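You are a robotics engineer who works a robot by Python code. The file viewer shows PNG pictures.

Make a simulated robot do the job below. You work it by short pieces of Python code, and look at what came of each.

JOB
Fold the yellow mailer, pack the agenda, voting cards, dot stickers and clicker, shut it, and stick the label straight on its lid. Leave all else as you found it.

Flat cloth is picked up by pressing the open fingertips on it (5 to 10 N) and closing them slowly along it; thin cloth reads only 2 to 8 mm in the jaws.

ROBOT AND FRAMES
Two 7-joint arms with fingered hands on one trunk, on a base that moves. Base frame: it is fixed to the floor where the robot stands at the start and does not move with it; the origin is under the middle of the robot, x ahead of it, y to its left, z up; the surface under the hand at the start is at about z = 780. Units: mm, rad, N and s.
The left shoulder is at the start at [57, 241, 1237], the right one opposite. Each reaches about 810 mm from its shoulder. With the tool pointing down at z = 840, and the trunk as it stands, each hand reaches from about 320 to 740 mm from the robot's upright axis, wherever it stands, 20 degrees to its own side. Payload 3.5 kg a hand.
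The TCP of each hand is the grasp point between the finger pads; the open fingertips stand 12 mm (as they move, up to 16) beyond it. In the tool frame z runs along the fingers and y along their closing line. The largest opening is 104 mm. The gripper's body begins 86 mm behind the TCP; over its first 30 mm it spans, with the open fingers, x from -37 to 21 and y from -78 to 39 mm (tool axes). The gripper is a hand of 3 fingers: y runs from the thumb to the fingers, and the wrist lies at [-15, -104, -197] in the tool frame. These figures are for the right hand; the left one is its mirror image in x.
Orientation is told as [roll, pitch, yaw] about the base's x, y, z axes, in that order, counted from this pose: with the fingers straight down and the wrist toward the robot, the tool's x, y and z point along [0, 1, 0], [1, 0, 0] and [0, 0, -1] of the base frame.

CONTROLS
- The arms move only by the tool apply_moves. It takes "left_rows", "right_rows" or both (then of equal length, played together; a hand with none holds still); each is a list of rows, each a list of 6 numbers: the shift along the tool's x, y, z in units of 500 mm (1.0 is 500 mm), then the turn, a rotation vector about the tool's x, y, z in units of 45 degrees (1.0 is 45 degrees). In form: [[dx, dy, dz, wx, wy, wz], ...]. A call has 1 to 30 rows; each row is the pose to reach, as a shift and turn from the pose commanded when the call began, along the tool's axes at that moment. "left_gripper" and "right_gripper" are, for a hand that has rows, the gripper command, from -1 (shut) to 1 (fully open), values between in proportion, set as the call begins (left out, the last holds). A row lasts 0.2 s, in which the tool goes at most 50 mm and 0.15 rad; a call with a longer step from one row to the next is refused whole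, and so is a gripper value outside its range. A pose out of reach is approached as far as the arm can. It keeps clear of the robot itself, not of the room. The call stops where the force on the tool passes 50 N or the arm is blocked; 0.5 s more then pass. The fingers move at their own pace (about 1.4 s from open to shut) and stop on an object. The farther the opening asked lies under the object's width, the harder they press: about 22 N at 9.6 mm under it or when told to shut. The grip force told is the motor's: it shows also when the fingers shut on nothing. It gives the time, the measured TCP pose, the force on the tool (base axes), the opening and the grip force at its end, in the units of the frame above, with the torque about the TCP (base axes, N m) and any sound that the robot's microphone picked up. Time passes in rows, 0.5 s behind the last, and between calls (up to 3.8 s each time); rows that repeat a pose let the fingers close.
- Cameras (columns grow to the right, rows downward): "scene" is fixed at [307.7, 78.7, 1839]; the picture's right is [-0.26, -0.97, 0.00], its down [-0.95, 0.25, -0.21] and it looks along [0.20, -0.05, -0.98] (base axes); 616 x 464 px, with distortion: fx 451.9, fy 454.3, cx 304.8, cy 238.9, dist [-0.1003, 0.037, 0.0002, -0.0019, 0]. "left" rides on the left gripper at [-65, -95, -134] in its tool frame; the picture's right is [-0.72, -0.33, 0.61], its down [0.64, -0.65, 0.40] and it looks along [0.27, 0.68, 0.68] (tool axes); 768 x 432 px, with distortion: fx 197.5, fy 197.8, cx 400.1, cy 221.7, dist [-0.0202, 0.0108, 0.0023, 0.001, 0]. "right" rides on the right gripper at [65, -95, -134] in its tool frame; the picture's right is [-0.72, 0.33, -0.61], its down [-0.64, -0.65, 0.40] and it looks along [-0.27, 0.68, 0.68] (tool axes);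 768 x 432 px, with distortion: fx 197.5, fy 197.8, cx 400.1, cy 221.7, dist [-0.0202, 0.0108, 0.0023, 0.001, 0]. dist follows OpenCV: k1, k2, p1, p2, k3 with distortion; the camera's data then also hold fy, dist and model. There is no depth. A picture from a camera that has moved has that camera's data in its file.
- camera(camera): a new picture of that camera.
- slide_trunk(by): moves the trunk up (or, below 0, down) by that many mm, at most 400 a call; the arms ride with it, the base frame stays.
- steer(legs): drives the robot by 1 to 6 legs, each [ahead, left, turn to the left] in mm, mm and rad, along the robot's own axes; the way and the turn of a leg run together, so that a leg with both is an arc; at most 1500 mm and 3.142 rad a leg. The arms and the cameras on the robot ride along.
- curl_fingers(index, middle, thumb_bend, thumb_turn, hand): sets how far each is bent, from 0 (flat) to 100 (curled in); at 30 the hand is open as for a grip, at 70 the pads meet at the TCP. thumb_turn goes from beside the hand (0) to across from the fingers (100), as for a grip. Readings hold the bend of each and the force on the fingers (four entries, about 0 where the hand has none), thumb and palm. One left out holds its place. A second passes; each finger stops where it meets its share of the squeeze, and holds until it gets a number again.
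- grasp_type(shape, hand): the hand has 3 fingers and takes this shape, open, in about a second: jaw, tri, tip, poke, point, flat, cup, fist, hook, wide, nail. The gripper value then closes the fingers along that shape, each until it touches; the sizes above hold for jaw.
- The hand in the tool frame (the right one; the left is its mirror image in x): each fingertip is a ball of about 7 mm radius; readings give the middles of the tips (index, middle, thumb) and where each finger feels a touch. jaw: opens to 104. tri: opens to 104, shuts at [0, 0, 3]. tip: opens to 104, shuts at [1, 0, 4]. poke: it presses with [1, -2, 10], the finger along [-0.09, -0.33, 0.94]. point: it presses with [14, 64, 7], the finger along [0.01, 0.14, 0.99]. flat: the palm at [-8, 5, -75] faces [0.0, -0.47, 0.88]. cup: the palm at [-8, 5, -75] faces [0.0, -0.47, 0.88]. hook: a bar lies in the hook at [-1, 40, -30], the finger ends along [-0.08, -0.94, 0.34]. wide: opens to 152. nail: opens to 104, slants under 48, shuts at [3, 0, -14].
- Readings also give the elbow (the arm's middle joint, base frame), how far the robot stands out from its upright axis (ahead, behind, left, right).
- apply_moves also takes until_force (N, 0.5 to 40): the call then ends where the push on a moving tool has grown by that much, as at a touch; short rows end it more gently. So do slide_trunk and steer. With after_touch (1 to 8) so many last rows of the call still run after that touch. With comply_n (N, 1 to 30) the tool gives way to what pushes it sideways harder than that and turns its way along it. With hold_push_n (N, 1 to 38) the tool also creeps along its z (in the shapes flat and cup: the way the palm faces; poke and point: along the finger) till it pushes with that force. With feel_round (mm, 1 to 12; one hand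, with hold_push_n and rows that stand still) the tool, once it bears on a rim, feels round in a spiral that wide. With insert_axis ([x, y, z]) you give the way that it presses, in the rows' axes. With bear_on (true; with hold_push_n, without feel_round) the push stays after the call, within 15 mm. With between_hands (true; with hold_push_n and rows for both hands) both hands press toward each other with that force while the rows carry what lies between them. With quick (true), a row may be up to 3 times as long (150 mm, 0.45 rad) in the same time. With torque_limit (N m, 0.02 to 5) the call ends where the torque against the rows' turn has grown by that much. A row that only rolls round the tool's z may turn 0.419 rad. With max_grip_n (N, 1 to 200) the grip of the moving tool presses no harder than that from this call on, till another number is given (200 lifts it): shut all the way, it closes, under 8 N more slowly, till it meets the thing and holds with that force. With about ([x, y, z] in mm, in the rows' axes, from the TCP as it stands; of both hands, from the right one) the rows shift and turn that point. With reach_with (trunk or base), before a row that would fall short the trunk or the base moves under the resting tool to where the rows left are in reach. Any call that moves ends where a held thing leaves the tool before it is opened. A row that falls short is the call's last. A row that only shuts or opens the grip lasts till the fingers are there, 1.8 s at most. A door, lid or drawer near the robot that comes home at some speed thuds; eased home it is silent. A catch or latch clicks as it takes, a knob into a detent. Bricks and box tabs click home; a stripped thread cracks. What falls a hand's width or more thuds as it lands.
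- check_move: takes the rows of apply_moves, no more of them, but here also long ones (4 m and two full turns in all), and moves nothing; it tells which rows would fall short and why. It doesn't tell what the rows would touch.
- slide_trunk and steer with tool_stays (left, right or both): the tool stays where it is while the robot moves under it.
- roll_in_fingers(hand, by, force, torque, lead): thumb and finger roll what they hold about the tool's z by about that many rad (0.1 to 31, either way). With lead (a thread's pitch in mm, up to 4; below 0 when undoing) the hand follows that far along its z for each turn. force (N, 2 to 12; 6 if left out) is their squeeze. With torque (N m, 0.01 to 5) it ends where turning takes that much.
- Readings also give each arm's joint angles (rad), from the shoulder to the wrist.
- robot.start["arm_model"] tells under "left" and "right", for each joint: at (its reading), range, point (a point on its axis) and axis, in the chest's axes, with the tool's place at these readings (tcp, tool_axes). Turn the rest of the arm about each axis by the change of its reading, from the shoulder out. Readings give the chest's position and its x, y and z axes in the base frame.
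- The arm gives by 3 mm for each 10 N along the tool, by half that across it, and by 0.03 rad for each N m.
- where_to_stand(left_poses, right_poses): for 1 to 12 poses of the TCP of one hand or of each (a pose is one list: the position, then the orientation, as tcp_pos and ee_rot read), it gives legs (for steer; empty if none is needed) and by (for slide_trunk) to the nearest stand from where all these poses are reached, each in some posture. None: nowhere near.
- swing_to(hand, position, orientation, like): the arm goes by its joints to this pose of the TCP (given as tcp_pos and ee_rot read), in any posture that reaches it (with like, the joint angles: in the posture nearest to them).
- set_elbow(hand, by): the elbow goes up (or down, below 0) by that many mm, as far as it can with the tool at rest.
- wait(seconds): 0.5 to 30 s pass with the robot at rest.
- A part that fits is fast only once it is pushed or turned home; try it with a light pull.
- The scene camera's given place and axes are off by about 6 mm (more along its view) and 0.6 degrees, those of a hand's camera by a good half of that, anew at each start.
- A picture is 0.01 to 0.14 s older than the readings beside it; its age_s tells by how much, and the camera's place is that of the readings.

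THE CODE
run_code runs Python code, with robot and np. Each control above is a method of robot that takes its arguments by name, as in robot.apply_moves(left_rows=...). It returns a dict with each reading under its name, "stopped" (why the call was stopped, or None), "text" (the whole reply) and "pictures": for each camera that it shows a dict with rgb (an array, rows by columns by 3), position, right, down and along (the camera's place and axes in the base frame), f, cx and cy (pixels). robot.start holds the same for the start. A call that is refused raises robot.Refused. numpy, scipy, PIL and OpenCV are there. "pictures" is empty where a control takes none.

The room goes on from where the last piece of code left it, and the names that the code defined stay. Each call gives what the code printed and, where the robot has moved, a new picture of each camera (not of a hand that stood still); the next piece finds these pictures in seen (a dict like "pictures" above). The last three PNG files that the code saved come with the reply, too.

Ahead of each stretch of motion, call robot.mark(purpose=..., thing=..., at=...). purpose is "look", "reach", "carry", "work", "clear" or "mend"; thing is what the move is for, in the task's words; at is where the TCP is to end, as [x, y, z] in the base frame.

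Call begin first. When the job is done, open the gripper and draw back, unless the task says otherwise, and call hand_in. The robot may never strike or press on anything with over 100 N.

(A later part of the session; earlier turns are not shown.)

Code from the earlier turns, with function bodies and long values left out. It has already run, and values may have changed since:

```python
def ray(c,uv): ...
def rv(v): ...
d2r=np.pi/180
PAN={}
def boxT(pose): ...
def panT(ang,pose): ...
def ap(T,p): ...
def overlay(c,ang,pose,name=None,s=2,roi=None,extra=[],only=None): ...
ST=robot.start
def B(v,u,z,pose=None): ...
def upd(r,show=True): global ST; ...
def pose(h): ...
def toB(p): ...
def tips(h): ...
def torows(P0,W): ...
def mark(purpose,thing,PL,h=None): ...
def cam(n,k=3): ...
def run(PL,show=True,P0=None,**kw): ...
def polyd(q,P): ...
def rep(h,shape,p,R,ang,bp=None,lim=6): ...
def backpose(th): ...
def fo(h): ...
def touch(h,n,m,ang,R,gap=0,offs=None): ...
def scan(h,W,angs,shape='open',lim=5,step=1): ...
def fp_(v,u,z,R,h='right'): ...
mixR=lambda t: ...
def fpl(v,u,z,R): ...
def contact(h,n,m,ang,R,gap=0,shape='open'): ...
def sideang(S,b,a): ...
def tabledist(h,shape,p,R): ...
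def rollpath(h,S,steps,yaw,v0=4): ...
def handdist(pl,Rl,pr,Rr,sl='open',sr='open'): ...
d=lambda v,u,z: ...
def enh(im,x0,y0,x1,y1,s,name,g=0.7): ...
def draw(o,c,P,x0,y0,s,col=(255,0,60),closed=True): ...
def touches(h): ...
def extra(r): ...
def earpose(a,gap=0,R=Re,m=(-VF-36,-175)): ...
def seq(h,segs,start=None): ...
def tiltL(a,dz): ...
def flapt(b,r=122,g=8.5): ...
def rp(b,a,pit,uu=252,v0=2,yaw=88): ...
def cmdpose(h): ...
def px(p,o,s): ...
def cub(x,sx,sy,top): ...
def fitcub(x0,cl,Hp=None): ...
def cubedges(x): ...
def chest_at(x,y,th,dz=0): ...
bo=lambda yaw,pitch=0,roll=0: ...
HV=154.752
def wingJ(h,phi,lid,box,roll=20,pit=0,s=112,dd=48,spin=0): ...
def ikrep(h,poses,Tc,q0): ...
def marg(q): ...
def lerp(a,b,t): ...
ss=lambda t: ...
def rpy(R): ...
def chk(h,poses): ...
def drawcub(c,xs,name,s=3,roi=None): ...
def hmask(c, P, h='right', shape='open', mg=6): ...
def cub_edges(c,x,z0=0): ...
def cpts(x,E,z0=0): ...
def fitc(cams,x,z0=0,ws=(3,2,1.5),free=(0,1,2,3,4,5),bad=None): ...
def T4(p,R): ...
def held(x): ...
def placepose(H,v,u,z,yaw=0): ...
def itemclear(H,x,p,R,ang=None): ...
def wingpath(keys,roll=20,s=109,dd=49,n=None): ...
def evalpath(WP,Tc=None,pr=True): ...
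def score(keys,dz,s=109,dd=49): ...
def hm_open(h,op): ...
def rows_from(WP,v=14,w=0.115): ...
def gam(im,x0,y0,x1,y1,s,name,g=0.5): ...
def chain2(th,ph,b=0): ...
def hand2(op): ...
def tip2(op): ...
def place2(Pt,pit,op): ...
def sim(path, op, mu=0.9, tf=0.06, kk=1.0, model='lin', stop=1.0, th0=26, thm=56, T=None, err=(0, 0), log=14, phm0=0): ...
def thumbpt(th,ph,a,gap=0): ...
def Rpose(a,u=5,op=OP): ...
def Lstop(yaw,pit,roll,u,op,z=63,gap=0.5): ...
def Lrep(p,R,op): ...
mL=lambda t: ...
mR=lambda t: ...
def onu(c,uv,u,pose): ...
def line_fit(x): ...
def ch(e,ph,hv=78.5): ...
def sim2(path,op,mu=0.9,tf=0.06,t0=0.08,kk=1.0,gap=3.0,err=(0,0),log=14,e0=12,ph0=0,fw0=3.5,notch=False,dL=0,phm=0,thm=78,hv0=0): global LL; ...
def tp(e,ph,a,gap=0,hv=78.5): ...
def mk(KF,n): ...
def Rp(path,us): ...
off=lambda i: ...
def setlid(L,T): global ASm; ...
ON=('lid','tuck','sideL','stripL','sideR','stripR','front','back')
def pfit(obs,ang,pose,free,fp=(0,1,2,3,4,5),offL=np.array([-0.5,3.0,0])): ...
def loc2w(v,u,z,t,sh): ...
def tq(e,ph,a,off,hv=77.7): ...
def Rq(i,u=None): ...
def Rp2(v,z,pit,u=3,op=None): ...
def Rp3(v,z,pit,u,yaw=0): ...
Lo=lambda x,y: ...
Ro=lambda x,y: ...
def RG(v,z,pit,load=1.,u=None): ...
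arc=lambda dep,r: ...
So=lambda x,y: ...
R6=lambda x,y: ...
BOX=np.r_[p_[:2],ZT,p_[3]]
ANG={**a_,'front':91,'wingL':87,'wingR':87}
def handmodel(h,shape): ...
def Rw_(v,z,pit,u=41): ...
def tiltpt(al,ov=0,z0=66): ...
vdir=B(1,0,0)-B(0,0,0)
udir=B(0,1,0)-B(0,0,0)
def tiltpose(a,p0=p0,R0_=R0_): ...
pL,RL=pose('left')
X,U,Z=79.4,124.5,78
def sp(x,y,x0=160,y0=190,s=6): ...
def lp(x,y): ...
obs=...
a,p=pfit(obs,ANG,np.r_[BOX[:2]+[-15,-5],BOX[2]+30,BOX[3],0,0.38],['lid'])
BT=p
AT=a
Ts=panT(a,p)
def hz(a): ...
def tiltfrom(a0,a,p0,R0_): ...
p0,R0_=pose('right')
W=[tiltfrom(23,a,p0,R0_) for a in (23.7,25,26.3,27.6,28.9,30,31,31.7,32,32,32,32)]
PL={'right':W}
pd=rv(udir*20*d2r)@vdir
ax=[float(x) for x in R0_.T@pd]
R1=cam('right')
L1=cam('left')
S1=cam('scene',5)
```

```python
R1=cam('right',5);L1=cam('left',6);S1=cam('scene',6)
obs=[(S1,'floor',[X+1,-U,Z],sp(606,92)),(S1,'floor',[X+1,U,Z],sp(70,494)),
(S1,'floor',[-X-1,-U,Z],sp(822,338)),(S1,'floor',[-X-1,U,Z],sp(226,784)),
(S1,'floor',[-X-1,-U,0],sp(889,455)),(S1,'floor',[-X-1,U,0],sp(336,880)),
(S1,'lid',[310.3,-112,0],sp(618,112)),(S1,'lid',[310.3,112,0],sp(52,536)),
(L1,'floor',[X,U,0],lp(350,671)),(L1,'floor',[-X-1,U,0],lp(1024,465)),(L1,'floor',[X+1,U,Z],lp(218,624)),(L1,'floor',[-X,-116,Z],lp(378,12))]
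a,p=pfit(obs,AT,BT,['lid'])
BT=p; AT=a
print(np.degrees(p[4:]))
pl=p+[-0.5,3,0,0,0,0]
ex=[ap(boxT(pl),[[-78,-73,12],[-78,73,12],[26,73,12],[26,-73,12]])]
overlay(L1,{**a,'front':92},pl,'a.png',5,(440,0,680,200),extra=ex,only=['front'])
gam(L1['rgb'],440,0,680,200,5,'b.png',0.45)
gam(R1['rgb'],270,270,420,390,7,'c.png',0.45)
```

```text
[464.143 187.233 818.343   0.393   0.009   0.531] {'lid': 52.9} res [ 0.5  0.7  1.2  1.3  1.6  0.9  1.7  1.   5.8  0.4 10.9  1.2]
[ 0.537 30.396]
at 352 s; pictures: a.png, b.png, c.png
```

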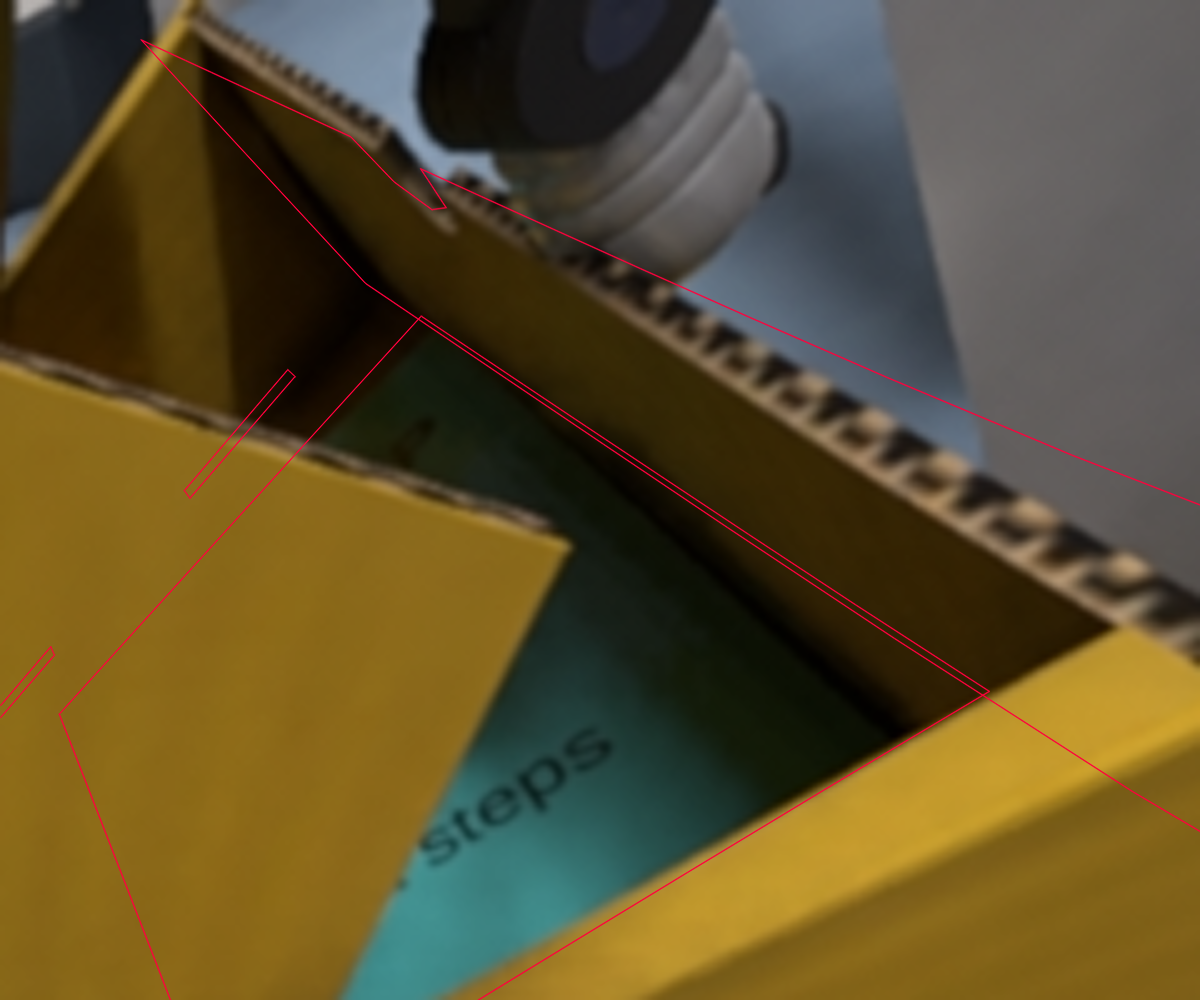

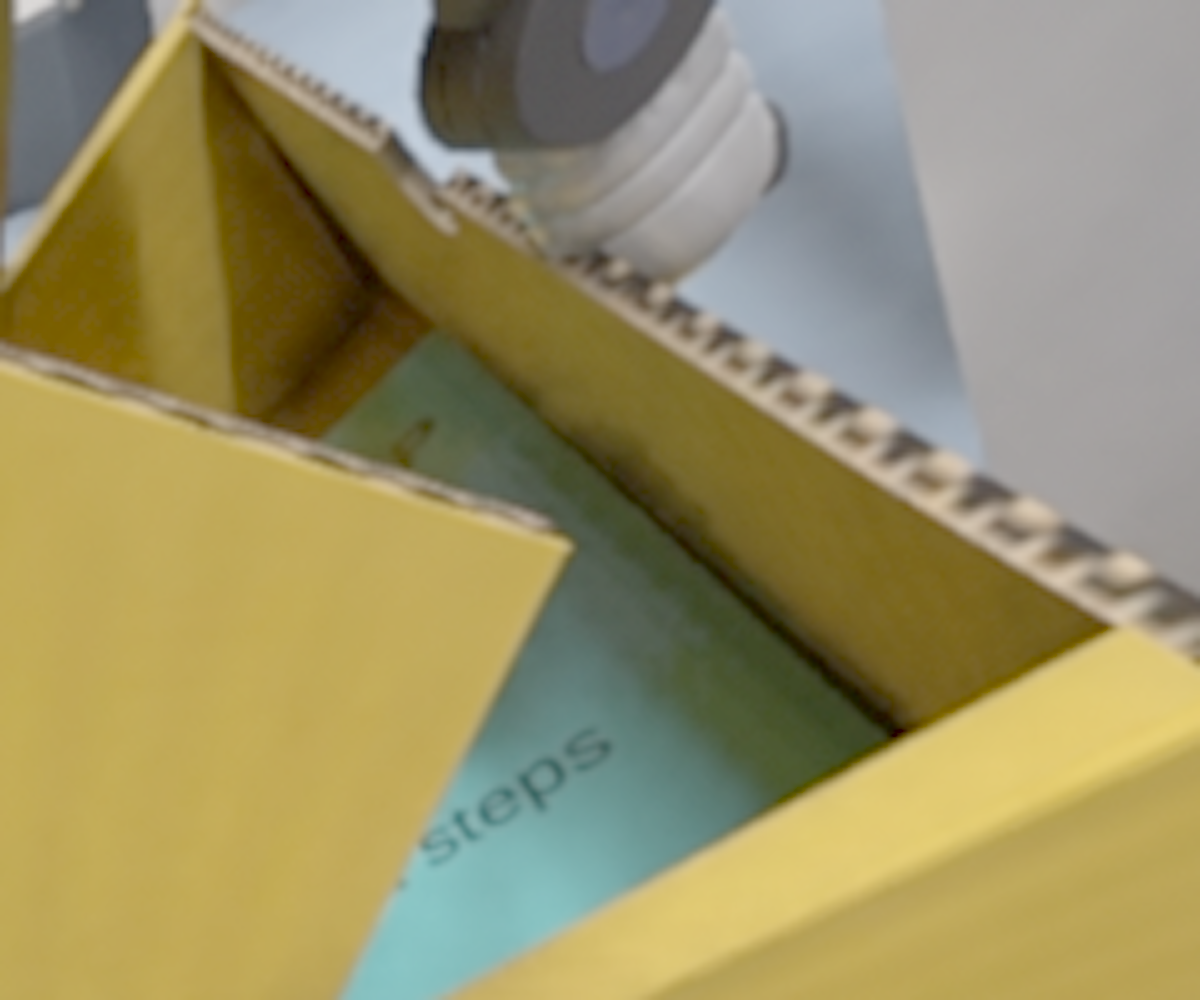

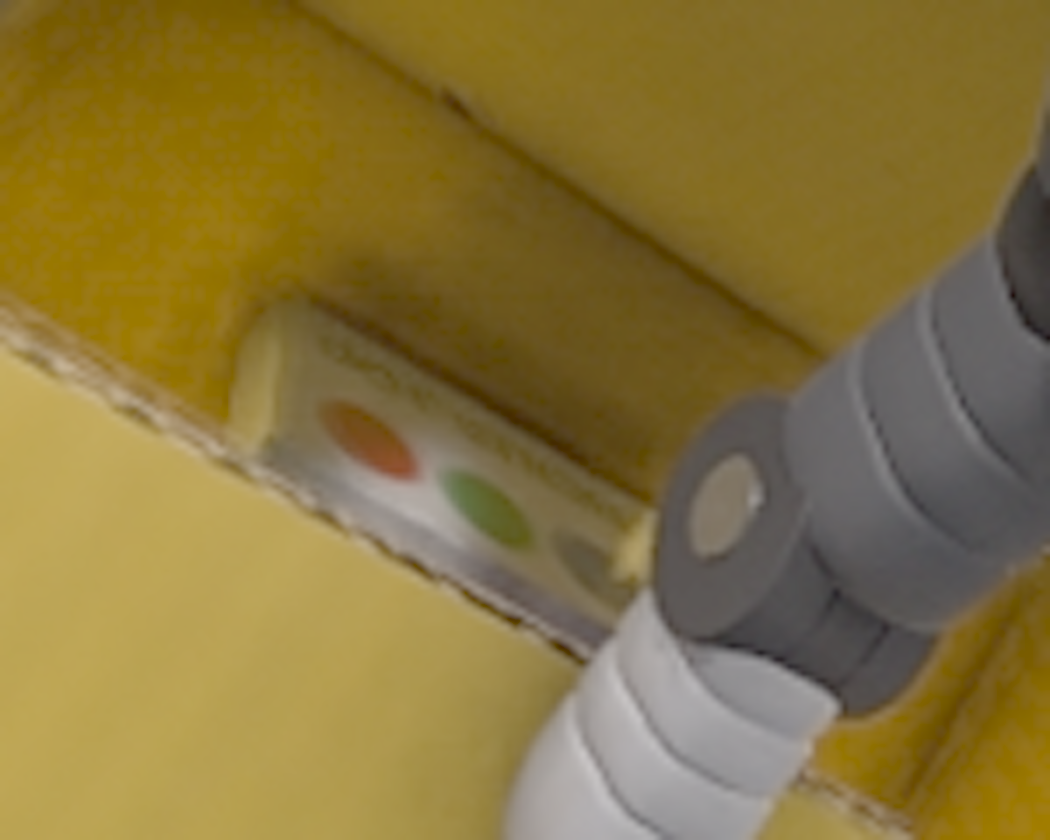

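```python
Ts=panT(AT,BT)
rb=toB(ap(Ts['floor'],[[X+1,41,0]]))[0]; print('rear bottom',rb.round(1),'hinge',toB(ap(Ts['lid'],[[HV,41,0]])).round(1))
pL,RL=pose('left'); tl=pL+RL@np.array(ST['left_touch'][0]); print('L touch',toB(tl).round(1))
p0,R0_=pose('right')
pv=B(toB(tl)[0]+3-76.4*np.sin(31*d2r),41,0); print('pivot',toB(pv).round(1))
def rollboth(da,ov=0):
    Q=rv(udir*da*d2r); pd=rv(udir*(31+da)*d2r)@vdir
    return (pv+Q@(p0-pv)+ov*pd,Q@R0_),(pL+(pv+Q@(tl-pv)-tl)-[0,0,1.5*da/7],RL)
das=[0.7,2,3.3,4.6,5.7,6.5,7,7,7,7]
WR=[rollboth(d_,min(1.0,d_/2))[0] for d_ in das]; WL=[rollboth(d_)[1] for d_ in das]
print(toB(WL[-1][0]).round(1),toB(pL).round(1),toB(WR[-1][0]).round(1))
print(robot.check_move(right_rows=torows((p0,R0_),WR),left_rows=torows((pL,RL),WL))['text'][:60])
Q=rv(udir*7*d2r); Tn=boxT(BT); Tn2=Tn.copy(); Tn2[:3,:3]=Q@Tn[:3,:3]; Tn2[:3,3]=pv+Q@(Tn[:3,3]-pv)
pn=np.r_[Tn2[:3,3],BT[3],BT[4],BT[5]+7*d2r]
print(rep('left',98,pL,RL,AT,BT+[-0.5,3,0,0,0,0],14))
print(rep('left',98,*WL[-1],AT,pn+[-0.5,3,0,0,0,0],14))
print(handdist('wide',WR[-1],98,WL[-1]) if False else '')
```

```text
rear bottom [49.5 42.6 -2.8] hinge [[91.4 42.9 62. ]]
L touch [84.7 48.2 65.9]
pivot [48.4 41.   0. ]
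[85.6 97.9 52.6] [77.8 97.9 59. ] [ 41.1  40.5 172.9]
every row is in reach
left fingertips at the last pose, as n
{'back/index': -6.1, 'back/middle': 9.4, 'lid/index': -5.1, 'lid/middle': 9.4, 'lid/thumb': 0.8, 'lid/palm': 13.4, 'beL/thumb': 8.8, 'sideL/thumb': 4.7, 'stripL/thumb': 4.7, 'inL/thumb': 11.2, 'wingL/thumb': 0.8, 'wingL/palm': 13.4}
{'back/index': -4.6, 'back/middle': 10.3, 'lid/index': -5.4, 'lid/middle': 10.3, 'lid/thumb': -4.9, 'lid/palm': 2.6, 'beL/thumb': 7.1, 'sideL/thumb': 3.5, 'stripL/thumb': 3.5, 'inL/thumb': 9.9, 'wingL/thumb': -4.9, 'wingL/palm': 2.6}
at 352 s; pictures: scene
```

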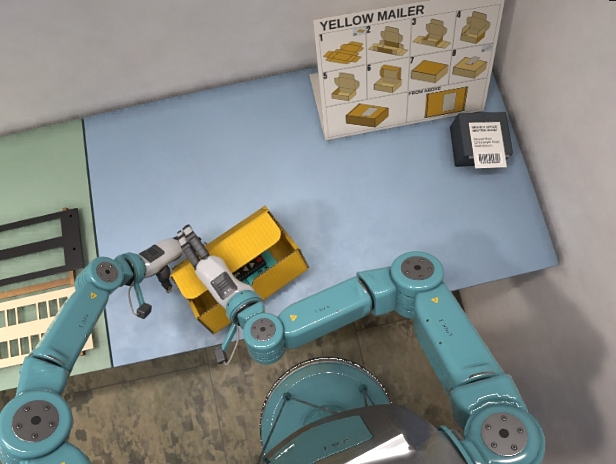

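```python
r=robot.camera(camera='left'); print({k:r[k] for k in r if k not in('pictures','text')}.keys())
r=upd(robot.wait(seconds=0.5))
print(toB(tips('right')).round(1), toB(tips('left')+0).round(1))
print(ST['right_touch'],ST['left_touch'])
R1=cam('right');L1=cam('left');S1=cam('scene',5)
gam(R1['rgb'],100,100,560,432,2.5,'a.png',0.5)
gam(L1['rgb'],300,0,768,432,2.2,'b.png',0.6)
gam(S1['rgb'],160,190,320,350,6,'c.png',0.7)
```

```text
dict_keys(['stopped', 'taken'])
t 352.2 stopped: None {}
  l box [78.3 97.9 59. ] rot [-0.21  0.01 -0.86] F [6.4, 2.3, -4.1] T [0.18, 0.14, 0.39] open 99.1 grip 0.0 ff [7.1, 0.0, 0.0, 0.1, 0.0, 0.0] q [ 1.66  0.35 -2.29  1.05 -0.33  0.59  2.1 ]
  r box [ 23.8  40.5 170.3] rot [ 0.   -0.54  0.38] F [-6.7, -3.2, 1.3] T [-0.11, 0.33, 0.0] open 152.1 grip 0.1 ff [0.1, 0.0, 0.0, 0.1, 6.8, 0.1] q [ 1.03  0.25 -1.4   1.89 -0.19 -1.44  1.32]
[[ 87.2  47.3 223.8]
 [ 88.1  29.7 223.5]
 [-56.2  39.8 141.2]] [[ 93.5  37.4  58.8]
 [107.1  45.4  52.5]
 [ 57.4 153.5  58. ]]
[None, None, [-0.6, -80.1, -12.4]] [[-11.2, 57.0, -5.7], None, None]
at 352 s; pictures: scene, a.png, b.png, c.png
```

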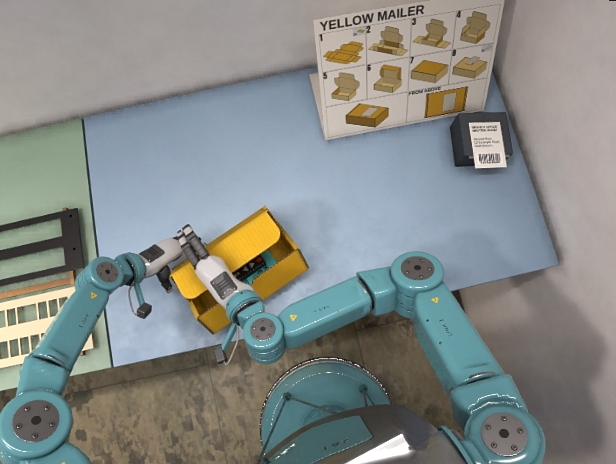

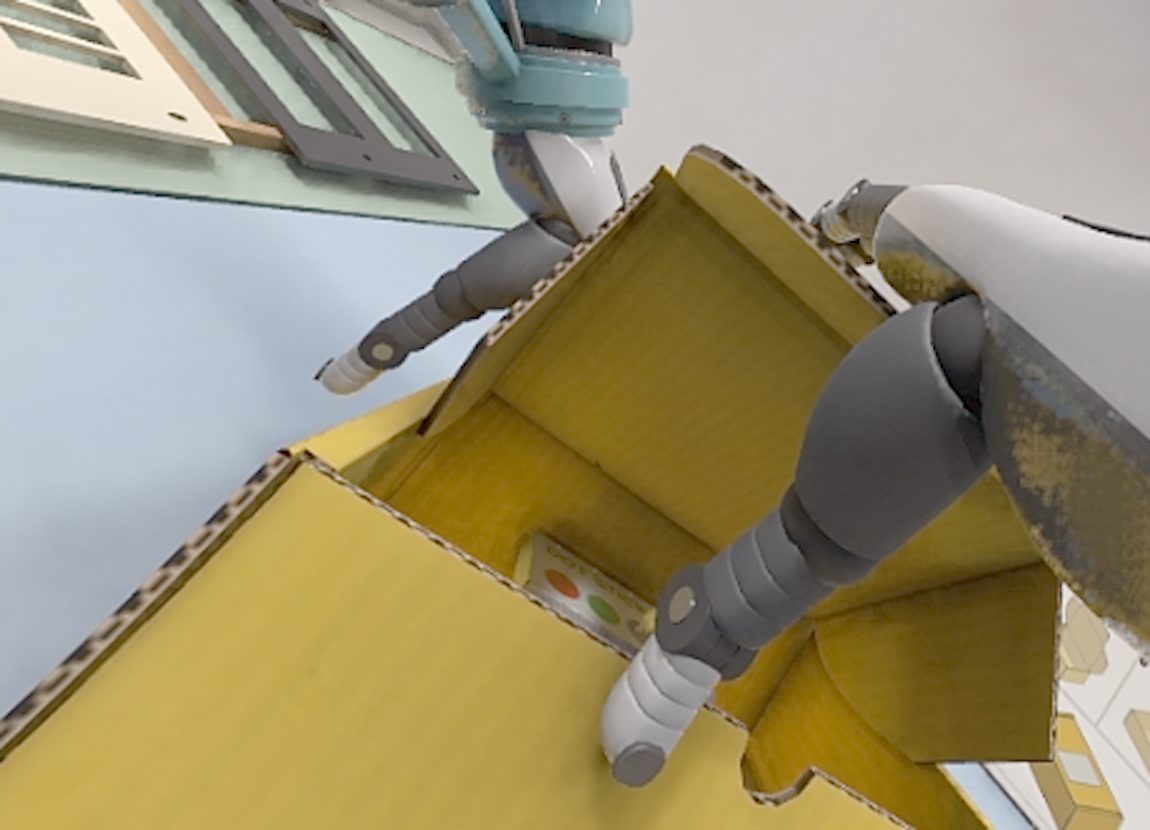

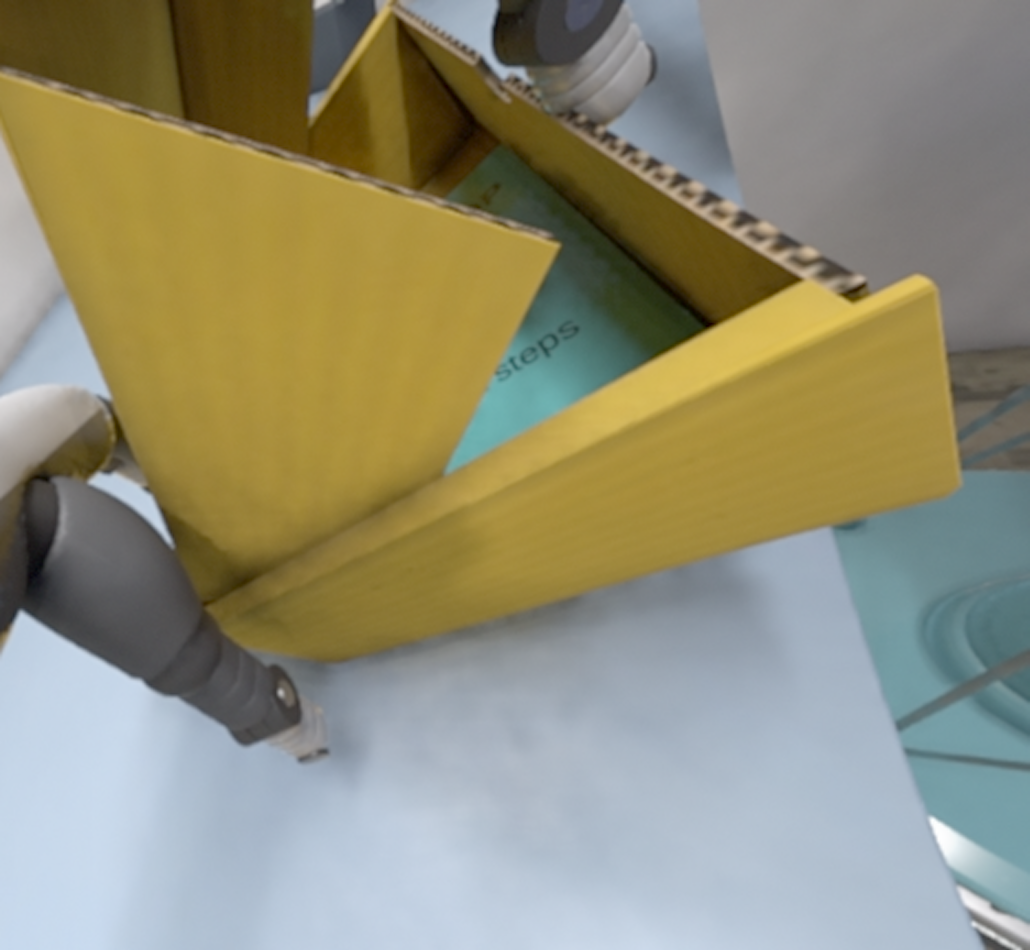

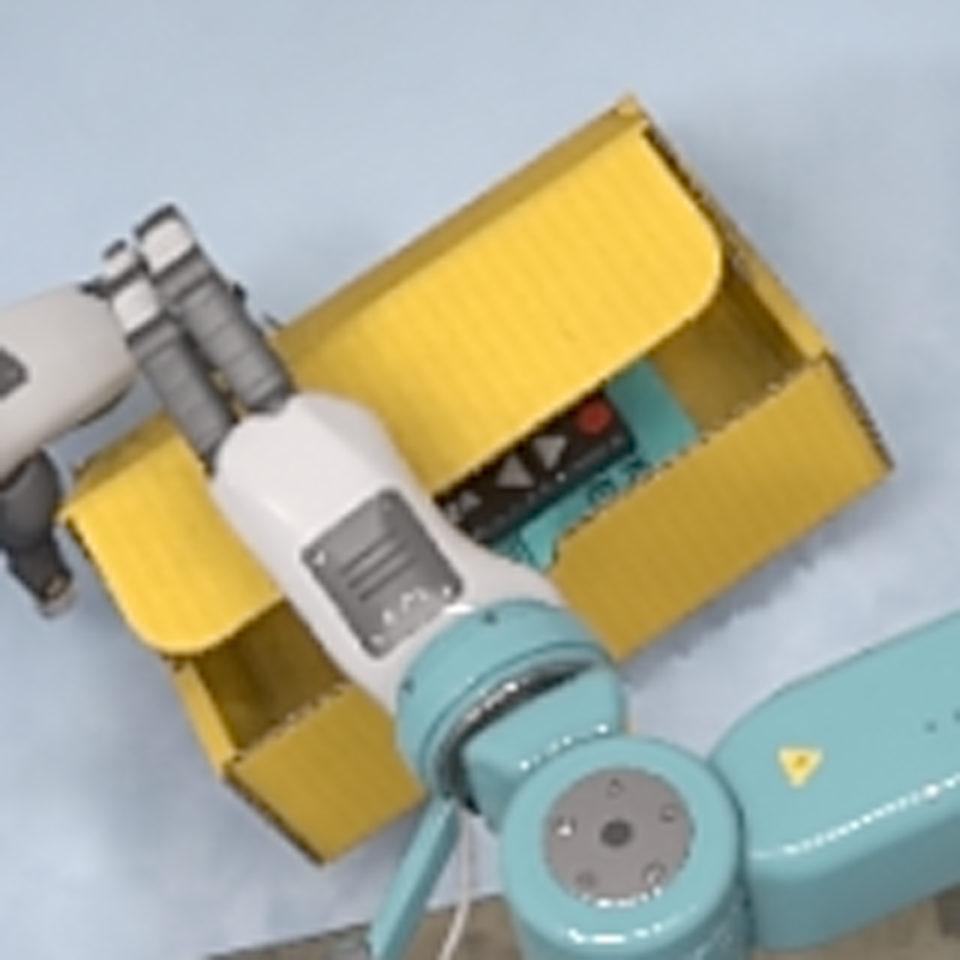

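```python
obs=[(S1,'floor',[X+1,-U,Z],sp(630,92)),(S1,'floor',[X+1,U,Z],sp(76,468)),
(S1,'floor',[-X-1,-U,Z],sp(834,352)),(S1,'floor',[-X-1,U,Z],sp(221,770)),
(S1,'floor',[-X-1,-U,0],sp(894,470)),(S1,'floor',[-X-1,U,0],sp(322,866)),
(S1,'lid',[310.3,-112,0],sp(640,124)),(S1,'lid',[310.3,112,0],sp(60,514)),
(L1,'floor',[X,U,0],lp(335,661)),(L1,'floor',[-X-1,U,0],lp(960,488)),(L1,'floor',[-X-1,U,Z],lp(932,277))]
AT,BT=pfit(obs,AT,BT,['lid']); print(np.degrees(BT[3:]))
Tn=boxT(BT); ud=Tn[:3,1].copy(); ud[2]=0; ud/=np.linalg.norm(ud)
pv=ap(Tn,[X+1,41,0]); print(toB(pv).round(1)); pv[2]=BOX[2]
p0,R0_=pose('right'); pL,RL=pose('left')
def rollboth(da):
    Q=rv(ud*da*d2r)
    return (pv+Q@(p0-pv),Q@R0_),(pv+Q@(pL-pv),Q@RL)
WR=[rollboth(d_)[0] for d_ in das]; WL=[rollboth(d_)[1] for d_ in das]
t=robot.check_move(right_rows=torows((p0,R0_),WR),left_rows=torows((pL,RL),WL))['text']; print(t[:60])
if t.startswith('every row'):
    PL={'right':WR,'left':WL}; mark('mend','yellow mailer',PL,'right')
    r=run(PL,P0={'right':(p0,R0_),'left':(pL,RL)})
    print(toB(tips('right')).round(1), toB(tips('left')+0).round(1))
    print(ST['right_touch'],ST['left_touch'])
    R1=cam('right');L1=cam('left');S1=cam('scene',5)
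    gam(R1['rgb'],100,100,560,432,2.5,'a.png',0.5)
    gam(L1['rgb'],300,0,768,432,2.2,'b.png',0.6)
    gam(S1['rgb'],160,190,320,350,6,'c.png',0.7)
```

```text
[467.722 185.199 820.883   0.336  -0.015   0.508] {'lid': 53.3} res [2.1 1.9 0.3 1.2 1.5 0.5 0.8 1.1 1.7 2.2 0.6]
[19.277 -0.87  29.085]
[55.  35.   0.4]
every row is in reach
left fingertips at the last pose, as n
t 354.7 stopped: None {}
  l box [85.4 96.4 57.2] rot [-0.32  0.05 -0.86] F [6.0, 4.0, -3.8] T [0.13, 0.13, 0.36] open 97.9 grip 0.1 ff [7.2, 0.0, 0.0, 0.0, 0.1, 0.0] q [ 1.56  0.27 -2.2   0.75 -0.33  0.86  2.12]
  r box [ 43.8  41.4 174.1] rot [ 0.01 -0.4   0.37] F [-6.9, -2.6, 4.7] T [-0.17, 0.43, -0.01] open 152.1 grip 0.1 ff [0.1, 0.0, 0.0, 0.0, 8.2, 0.0] q [ 1.09  0.2  -1.31  1.79  0.02 -1.42  1.23]
[[113.8  47.9 218.7]
 [114.6  30.3 218.1]
 [-39.4  40.9 156. ]] [[ 97.3  44.2  52.6]
 [113.1  43.8  47.1]
 [ 64.7 152.1  58.8]]
[None, None, [0.4, -79.5, -13.4]] [[-10.1, 49.2, -3.2], None, None]
at 355 s; pictures: scene, right, left, a.png, b.png, c.png
```

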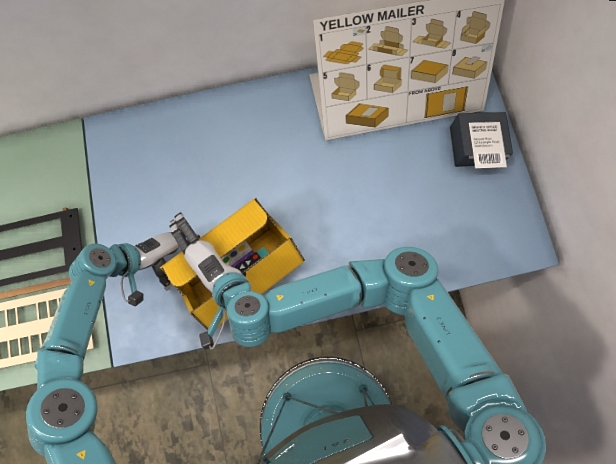

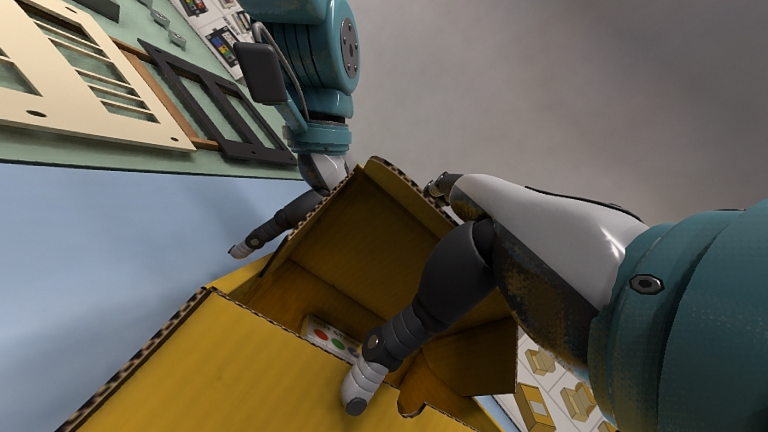

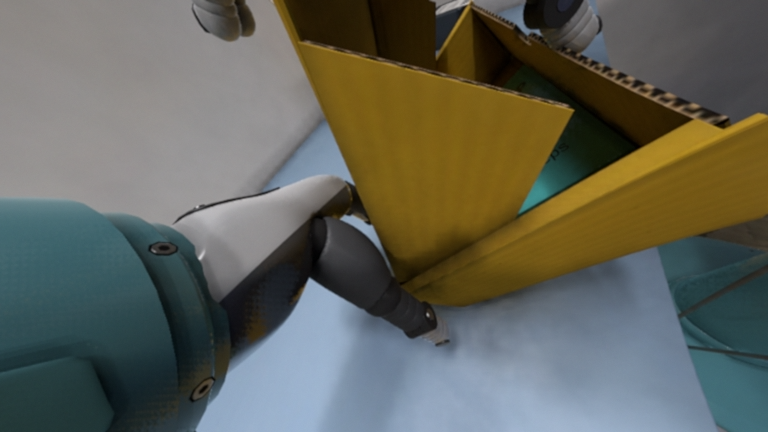

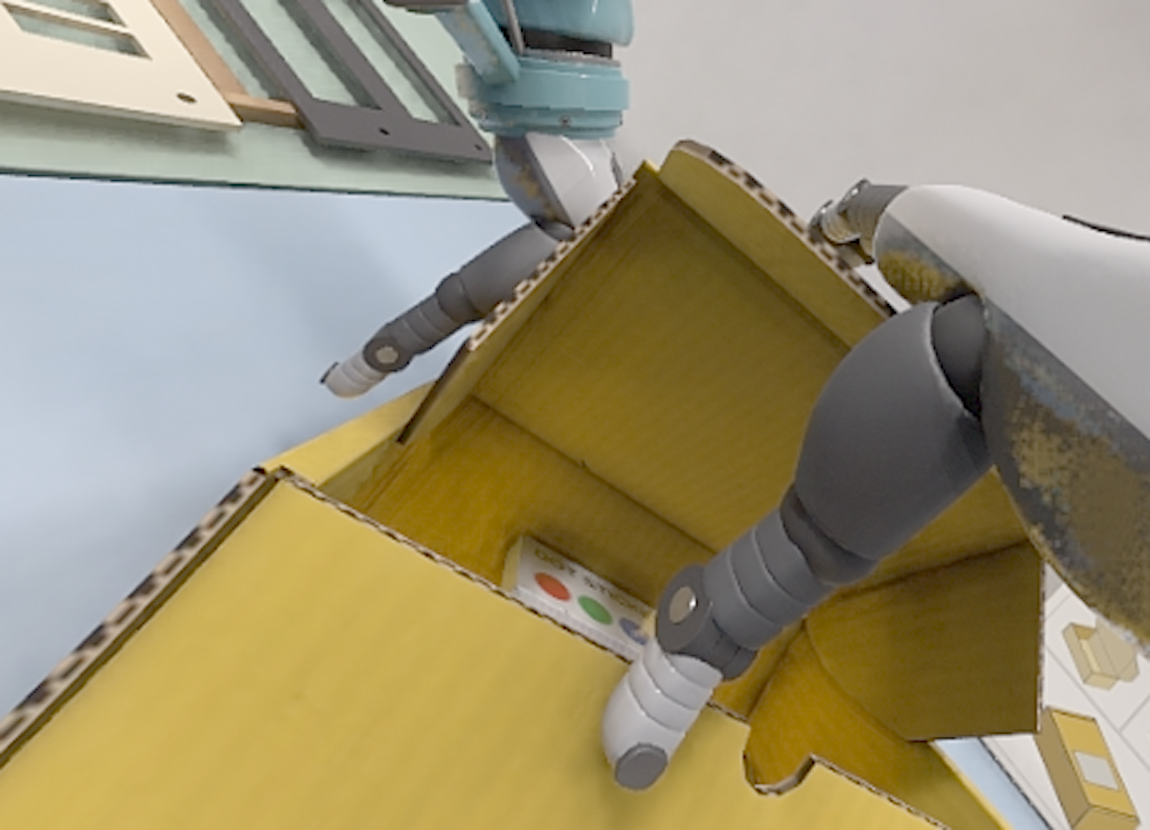

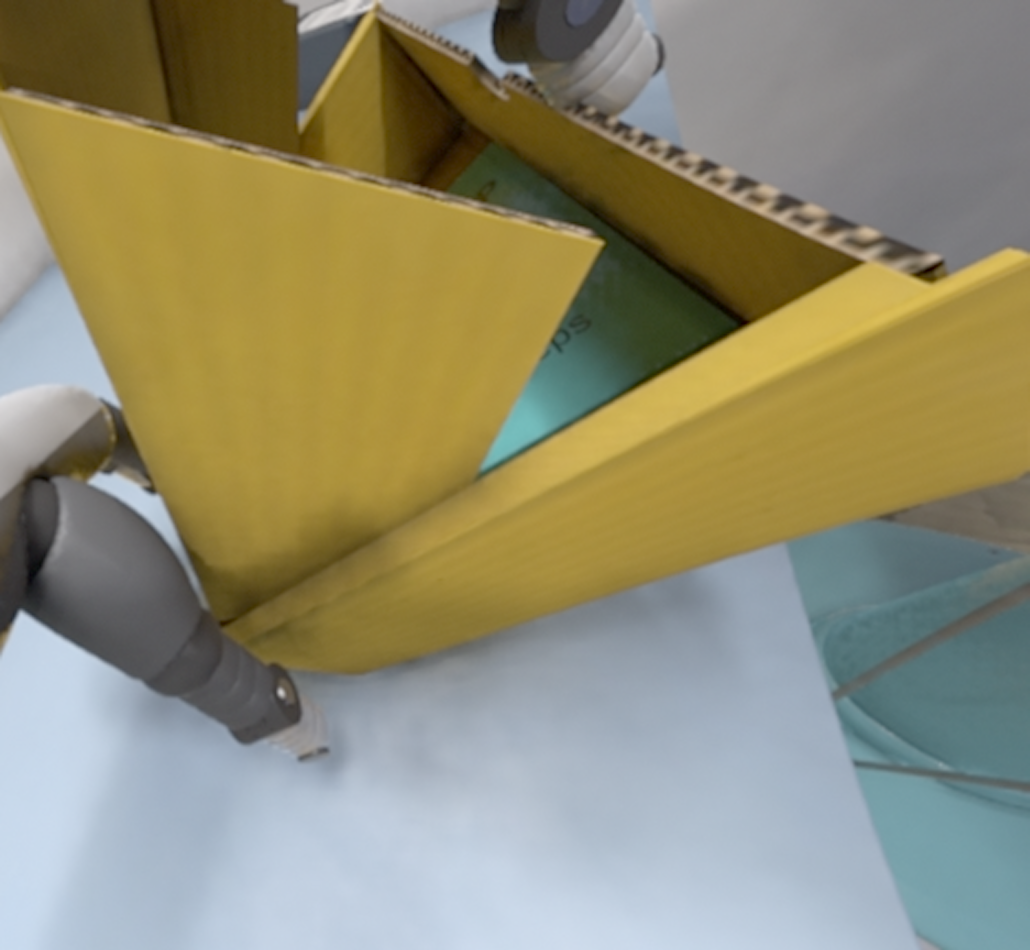

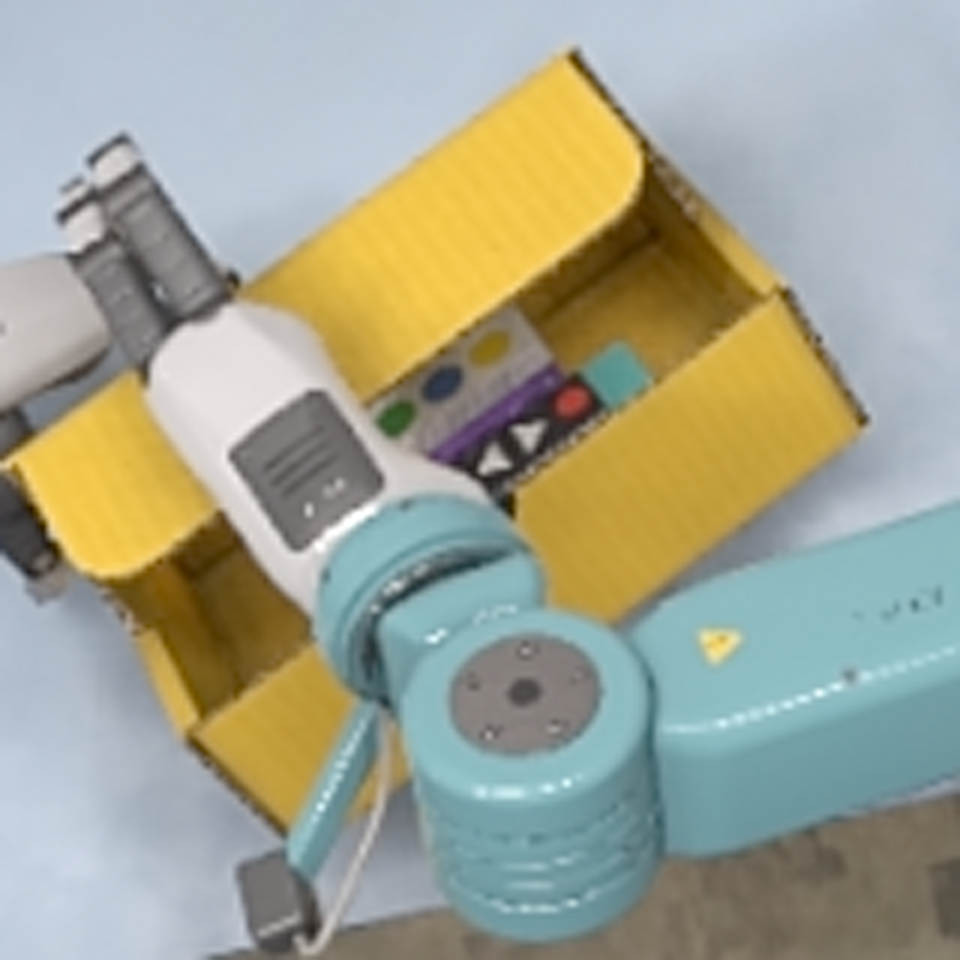

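```python
S1=cam('scene',8)
gam(S1['rgb'],205,210,295,290,12,'a.png',0.55)
obs=[(S1,'floor',[-X-1,-U,Z],sp(790,290)),(S1,'floor',[-X-1,U,Z],sp(182,742)),
(S1,'floor',[-X-1,-U,0],sp(871,425)),
(S1,'lid',[310.3,-112,0],sp(574,45)),(S1,'lid',[310.3,112,0],sp(2,460)),(S1,'floor',[78,-112,3],sp(657,237)),(S1,'floor',[78,112,3],sp(195,570)),
(L1,'floor',[X,U,0],lp(362,673)),(L1,'floor',[-X-1,U,0],lp(1045,470)),(L1,'floor',[-X-1,U,Z],lp(1030,252))]
AT,BT=pfit(obs,AT,BT+[0,0,5,0.03,0,0.12],['lid']); print(np.degrees(BT[3:]))
overlay(S1,AT,BT,'b.png',6,(160,190,320,350),only=ON)
def onbz(c,uv,z,bp):
    T=boxT(bp); Ti=np.linalg.inv(T); o=ap(Ti,c['position']); dd=Ti[:3,:3]@np.ravel(ray(c,uv)); return o+dd*(z-o[2])/dd[2]
```

```text
[467.79  189.035 831.469   0.378  -0.009   0.673] {'lid': 52.9} res [0.6 0.7 1.2 0.8 0.8 1.3 1.1 1.2 2.2 2. ]
[21.638 -0.521 38.538]
at 355 s; pictures: a.png, b.png
```

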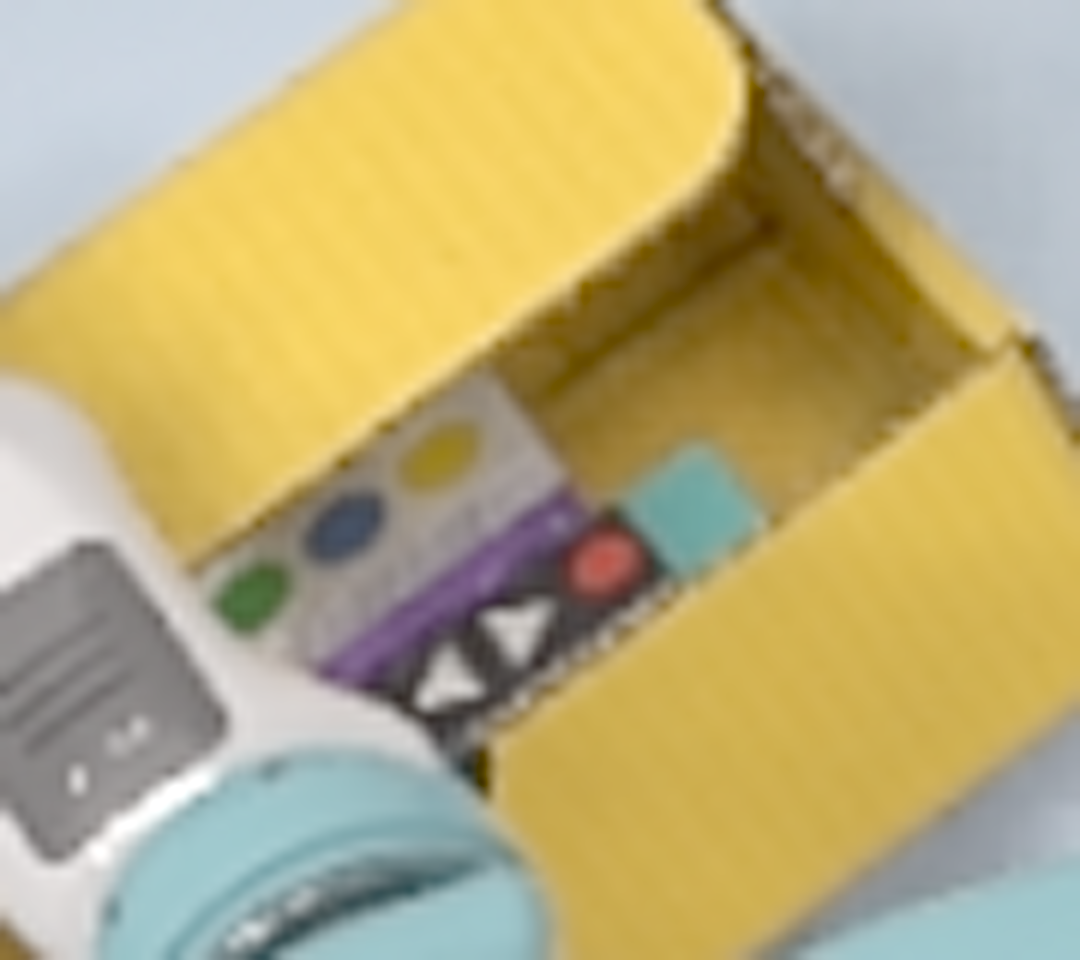

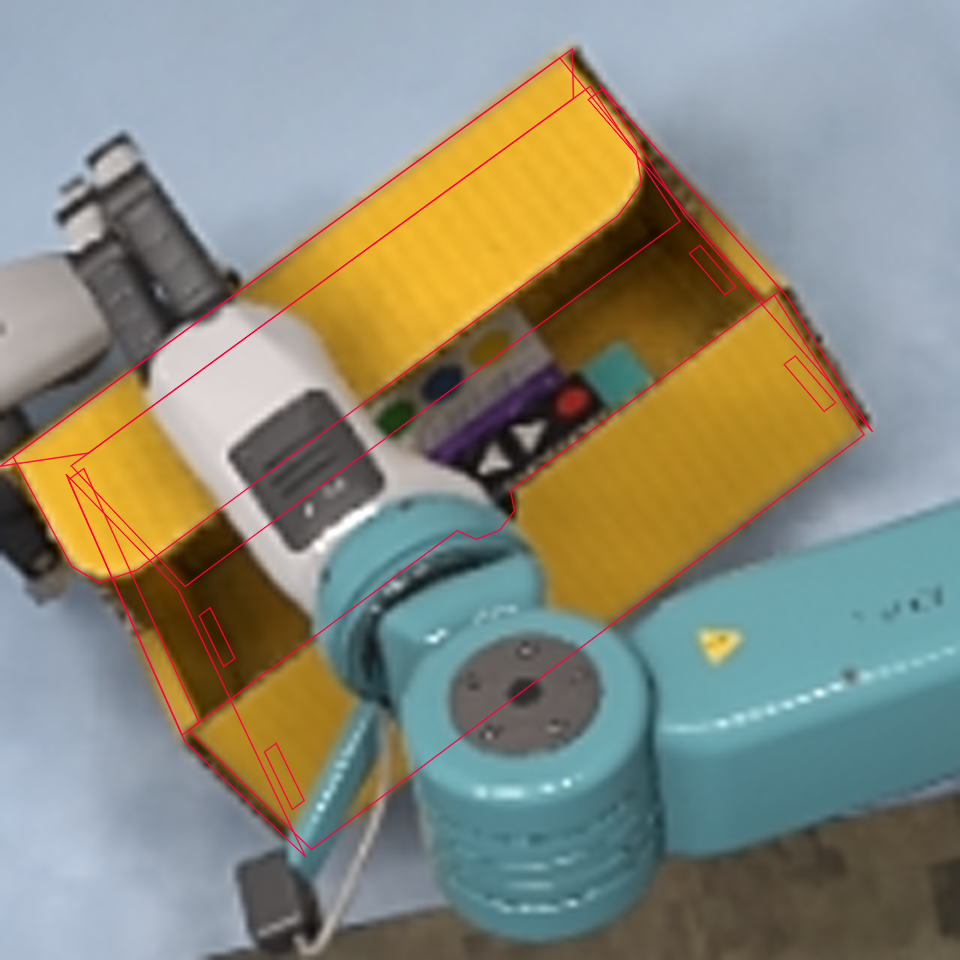

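```python
q=lambda x,y:(205+x/12-0.5,210+y/12-0.5)
for nm,uv,zs in [('agenda RR',q(706,437),(12,)),('agenda rear2',q(622,497),(12,)),('clicker RR',q(615,503),(24.5,)),('cards FR',q(593,515),(16,25)),('cards F2',q(370,690),(16,25)),('stick FR',q(568,480),(25,34)),('stick F2',q(318,668),(25,34)),('floor back',q(775,230),(3,)),('floor back2',q(545,400),(3,))]:
    print(nm,[onbz(S1,uv,z,BT).round(1).tolist() for z in zs])
qr=lambda x,y:(100+x/2.5-0.5,100+y/2.5-0.5)
def onbv(c,uv,v,bp):
    T=boxT(bp); Ti=np.linalg.inv(T); o=ap(Ti,c['position']); dd=Ti[:3,:3]@np.ravel(ray(c,uv)); return o+dd*(v-o[0])/dd[0]
print('stickers rear top', onbv(R1,qr(523,534),77,BT).round(1), onbv(R1,qr(655,607),77,BT).round(1),'hinge',onbv(R1,qr(583,462),78,BT).round(1))
gam(R1['rgb'],280,290,380,380,10,'c.png',0.6)
gam(L1['rgb'],440,0,700,230,4.5,'b.png',0.45)
```

```text
agenda RR [[29.0, -73.4, 12.0]]
agenda rear2 [[29.5, -54.0, 12.0]]
clicker RR [[14.3, -52.2, 24.5]]
cards FR [[25.5, -47.6, 16.0], [14.7, -47.7, 25.0]]
cards F2 [[23.2, 5.1, 16.0], [12.4, 4.3, 25.0]]
stick FR [[27.2, -47.7, 25.0], [16.3, -47.8, 34.0]]
stick F2 [[26.5, 10.2, 25.0], [15.5, 9.4, 34.0]]
floor back [[78.3, -109.5, 3.0]]
floor back2 [[78.2, -53.2, 3.0]]
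stickers rear top [77.  52.6 36.2] [ 77.  -26.6  37.8] hinge [78.  49.9 77.4]
at 355 s; pictures: c.png, b.png
```

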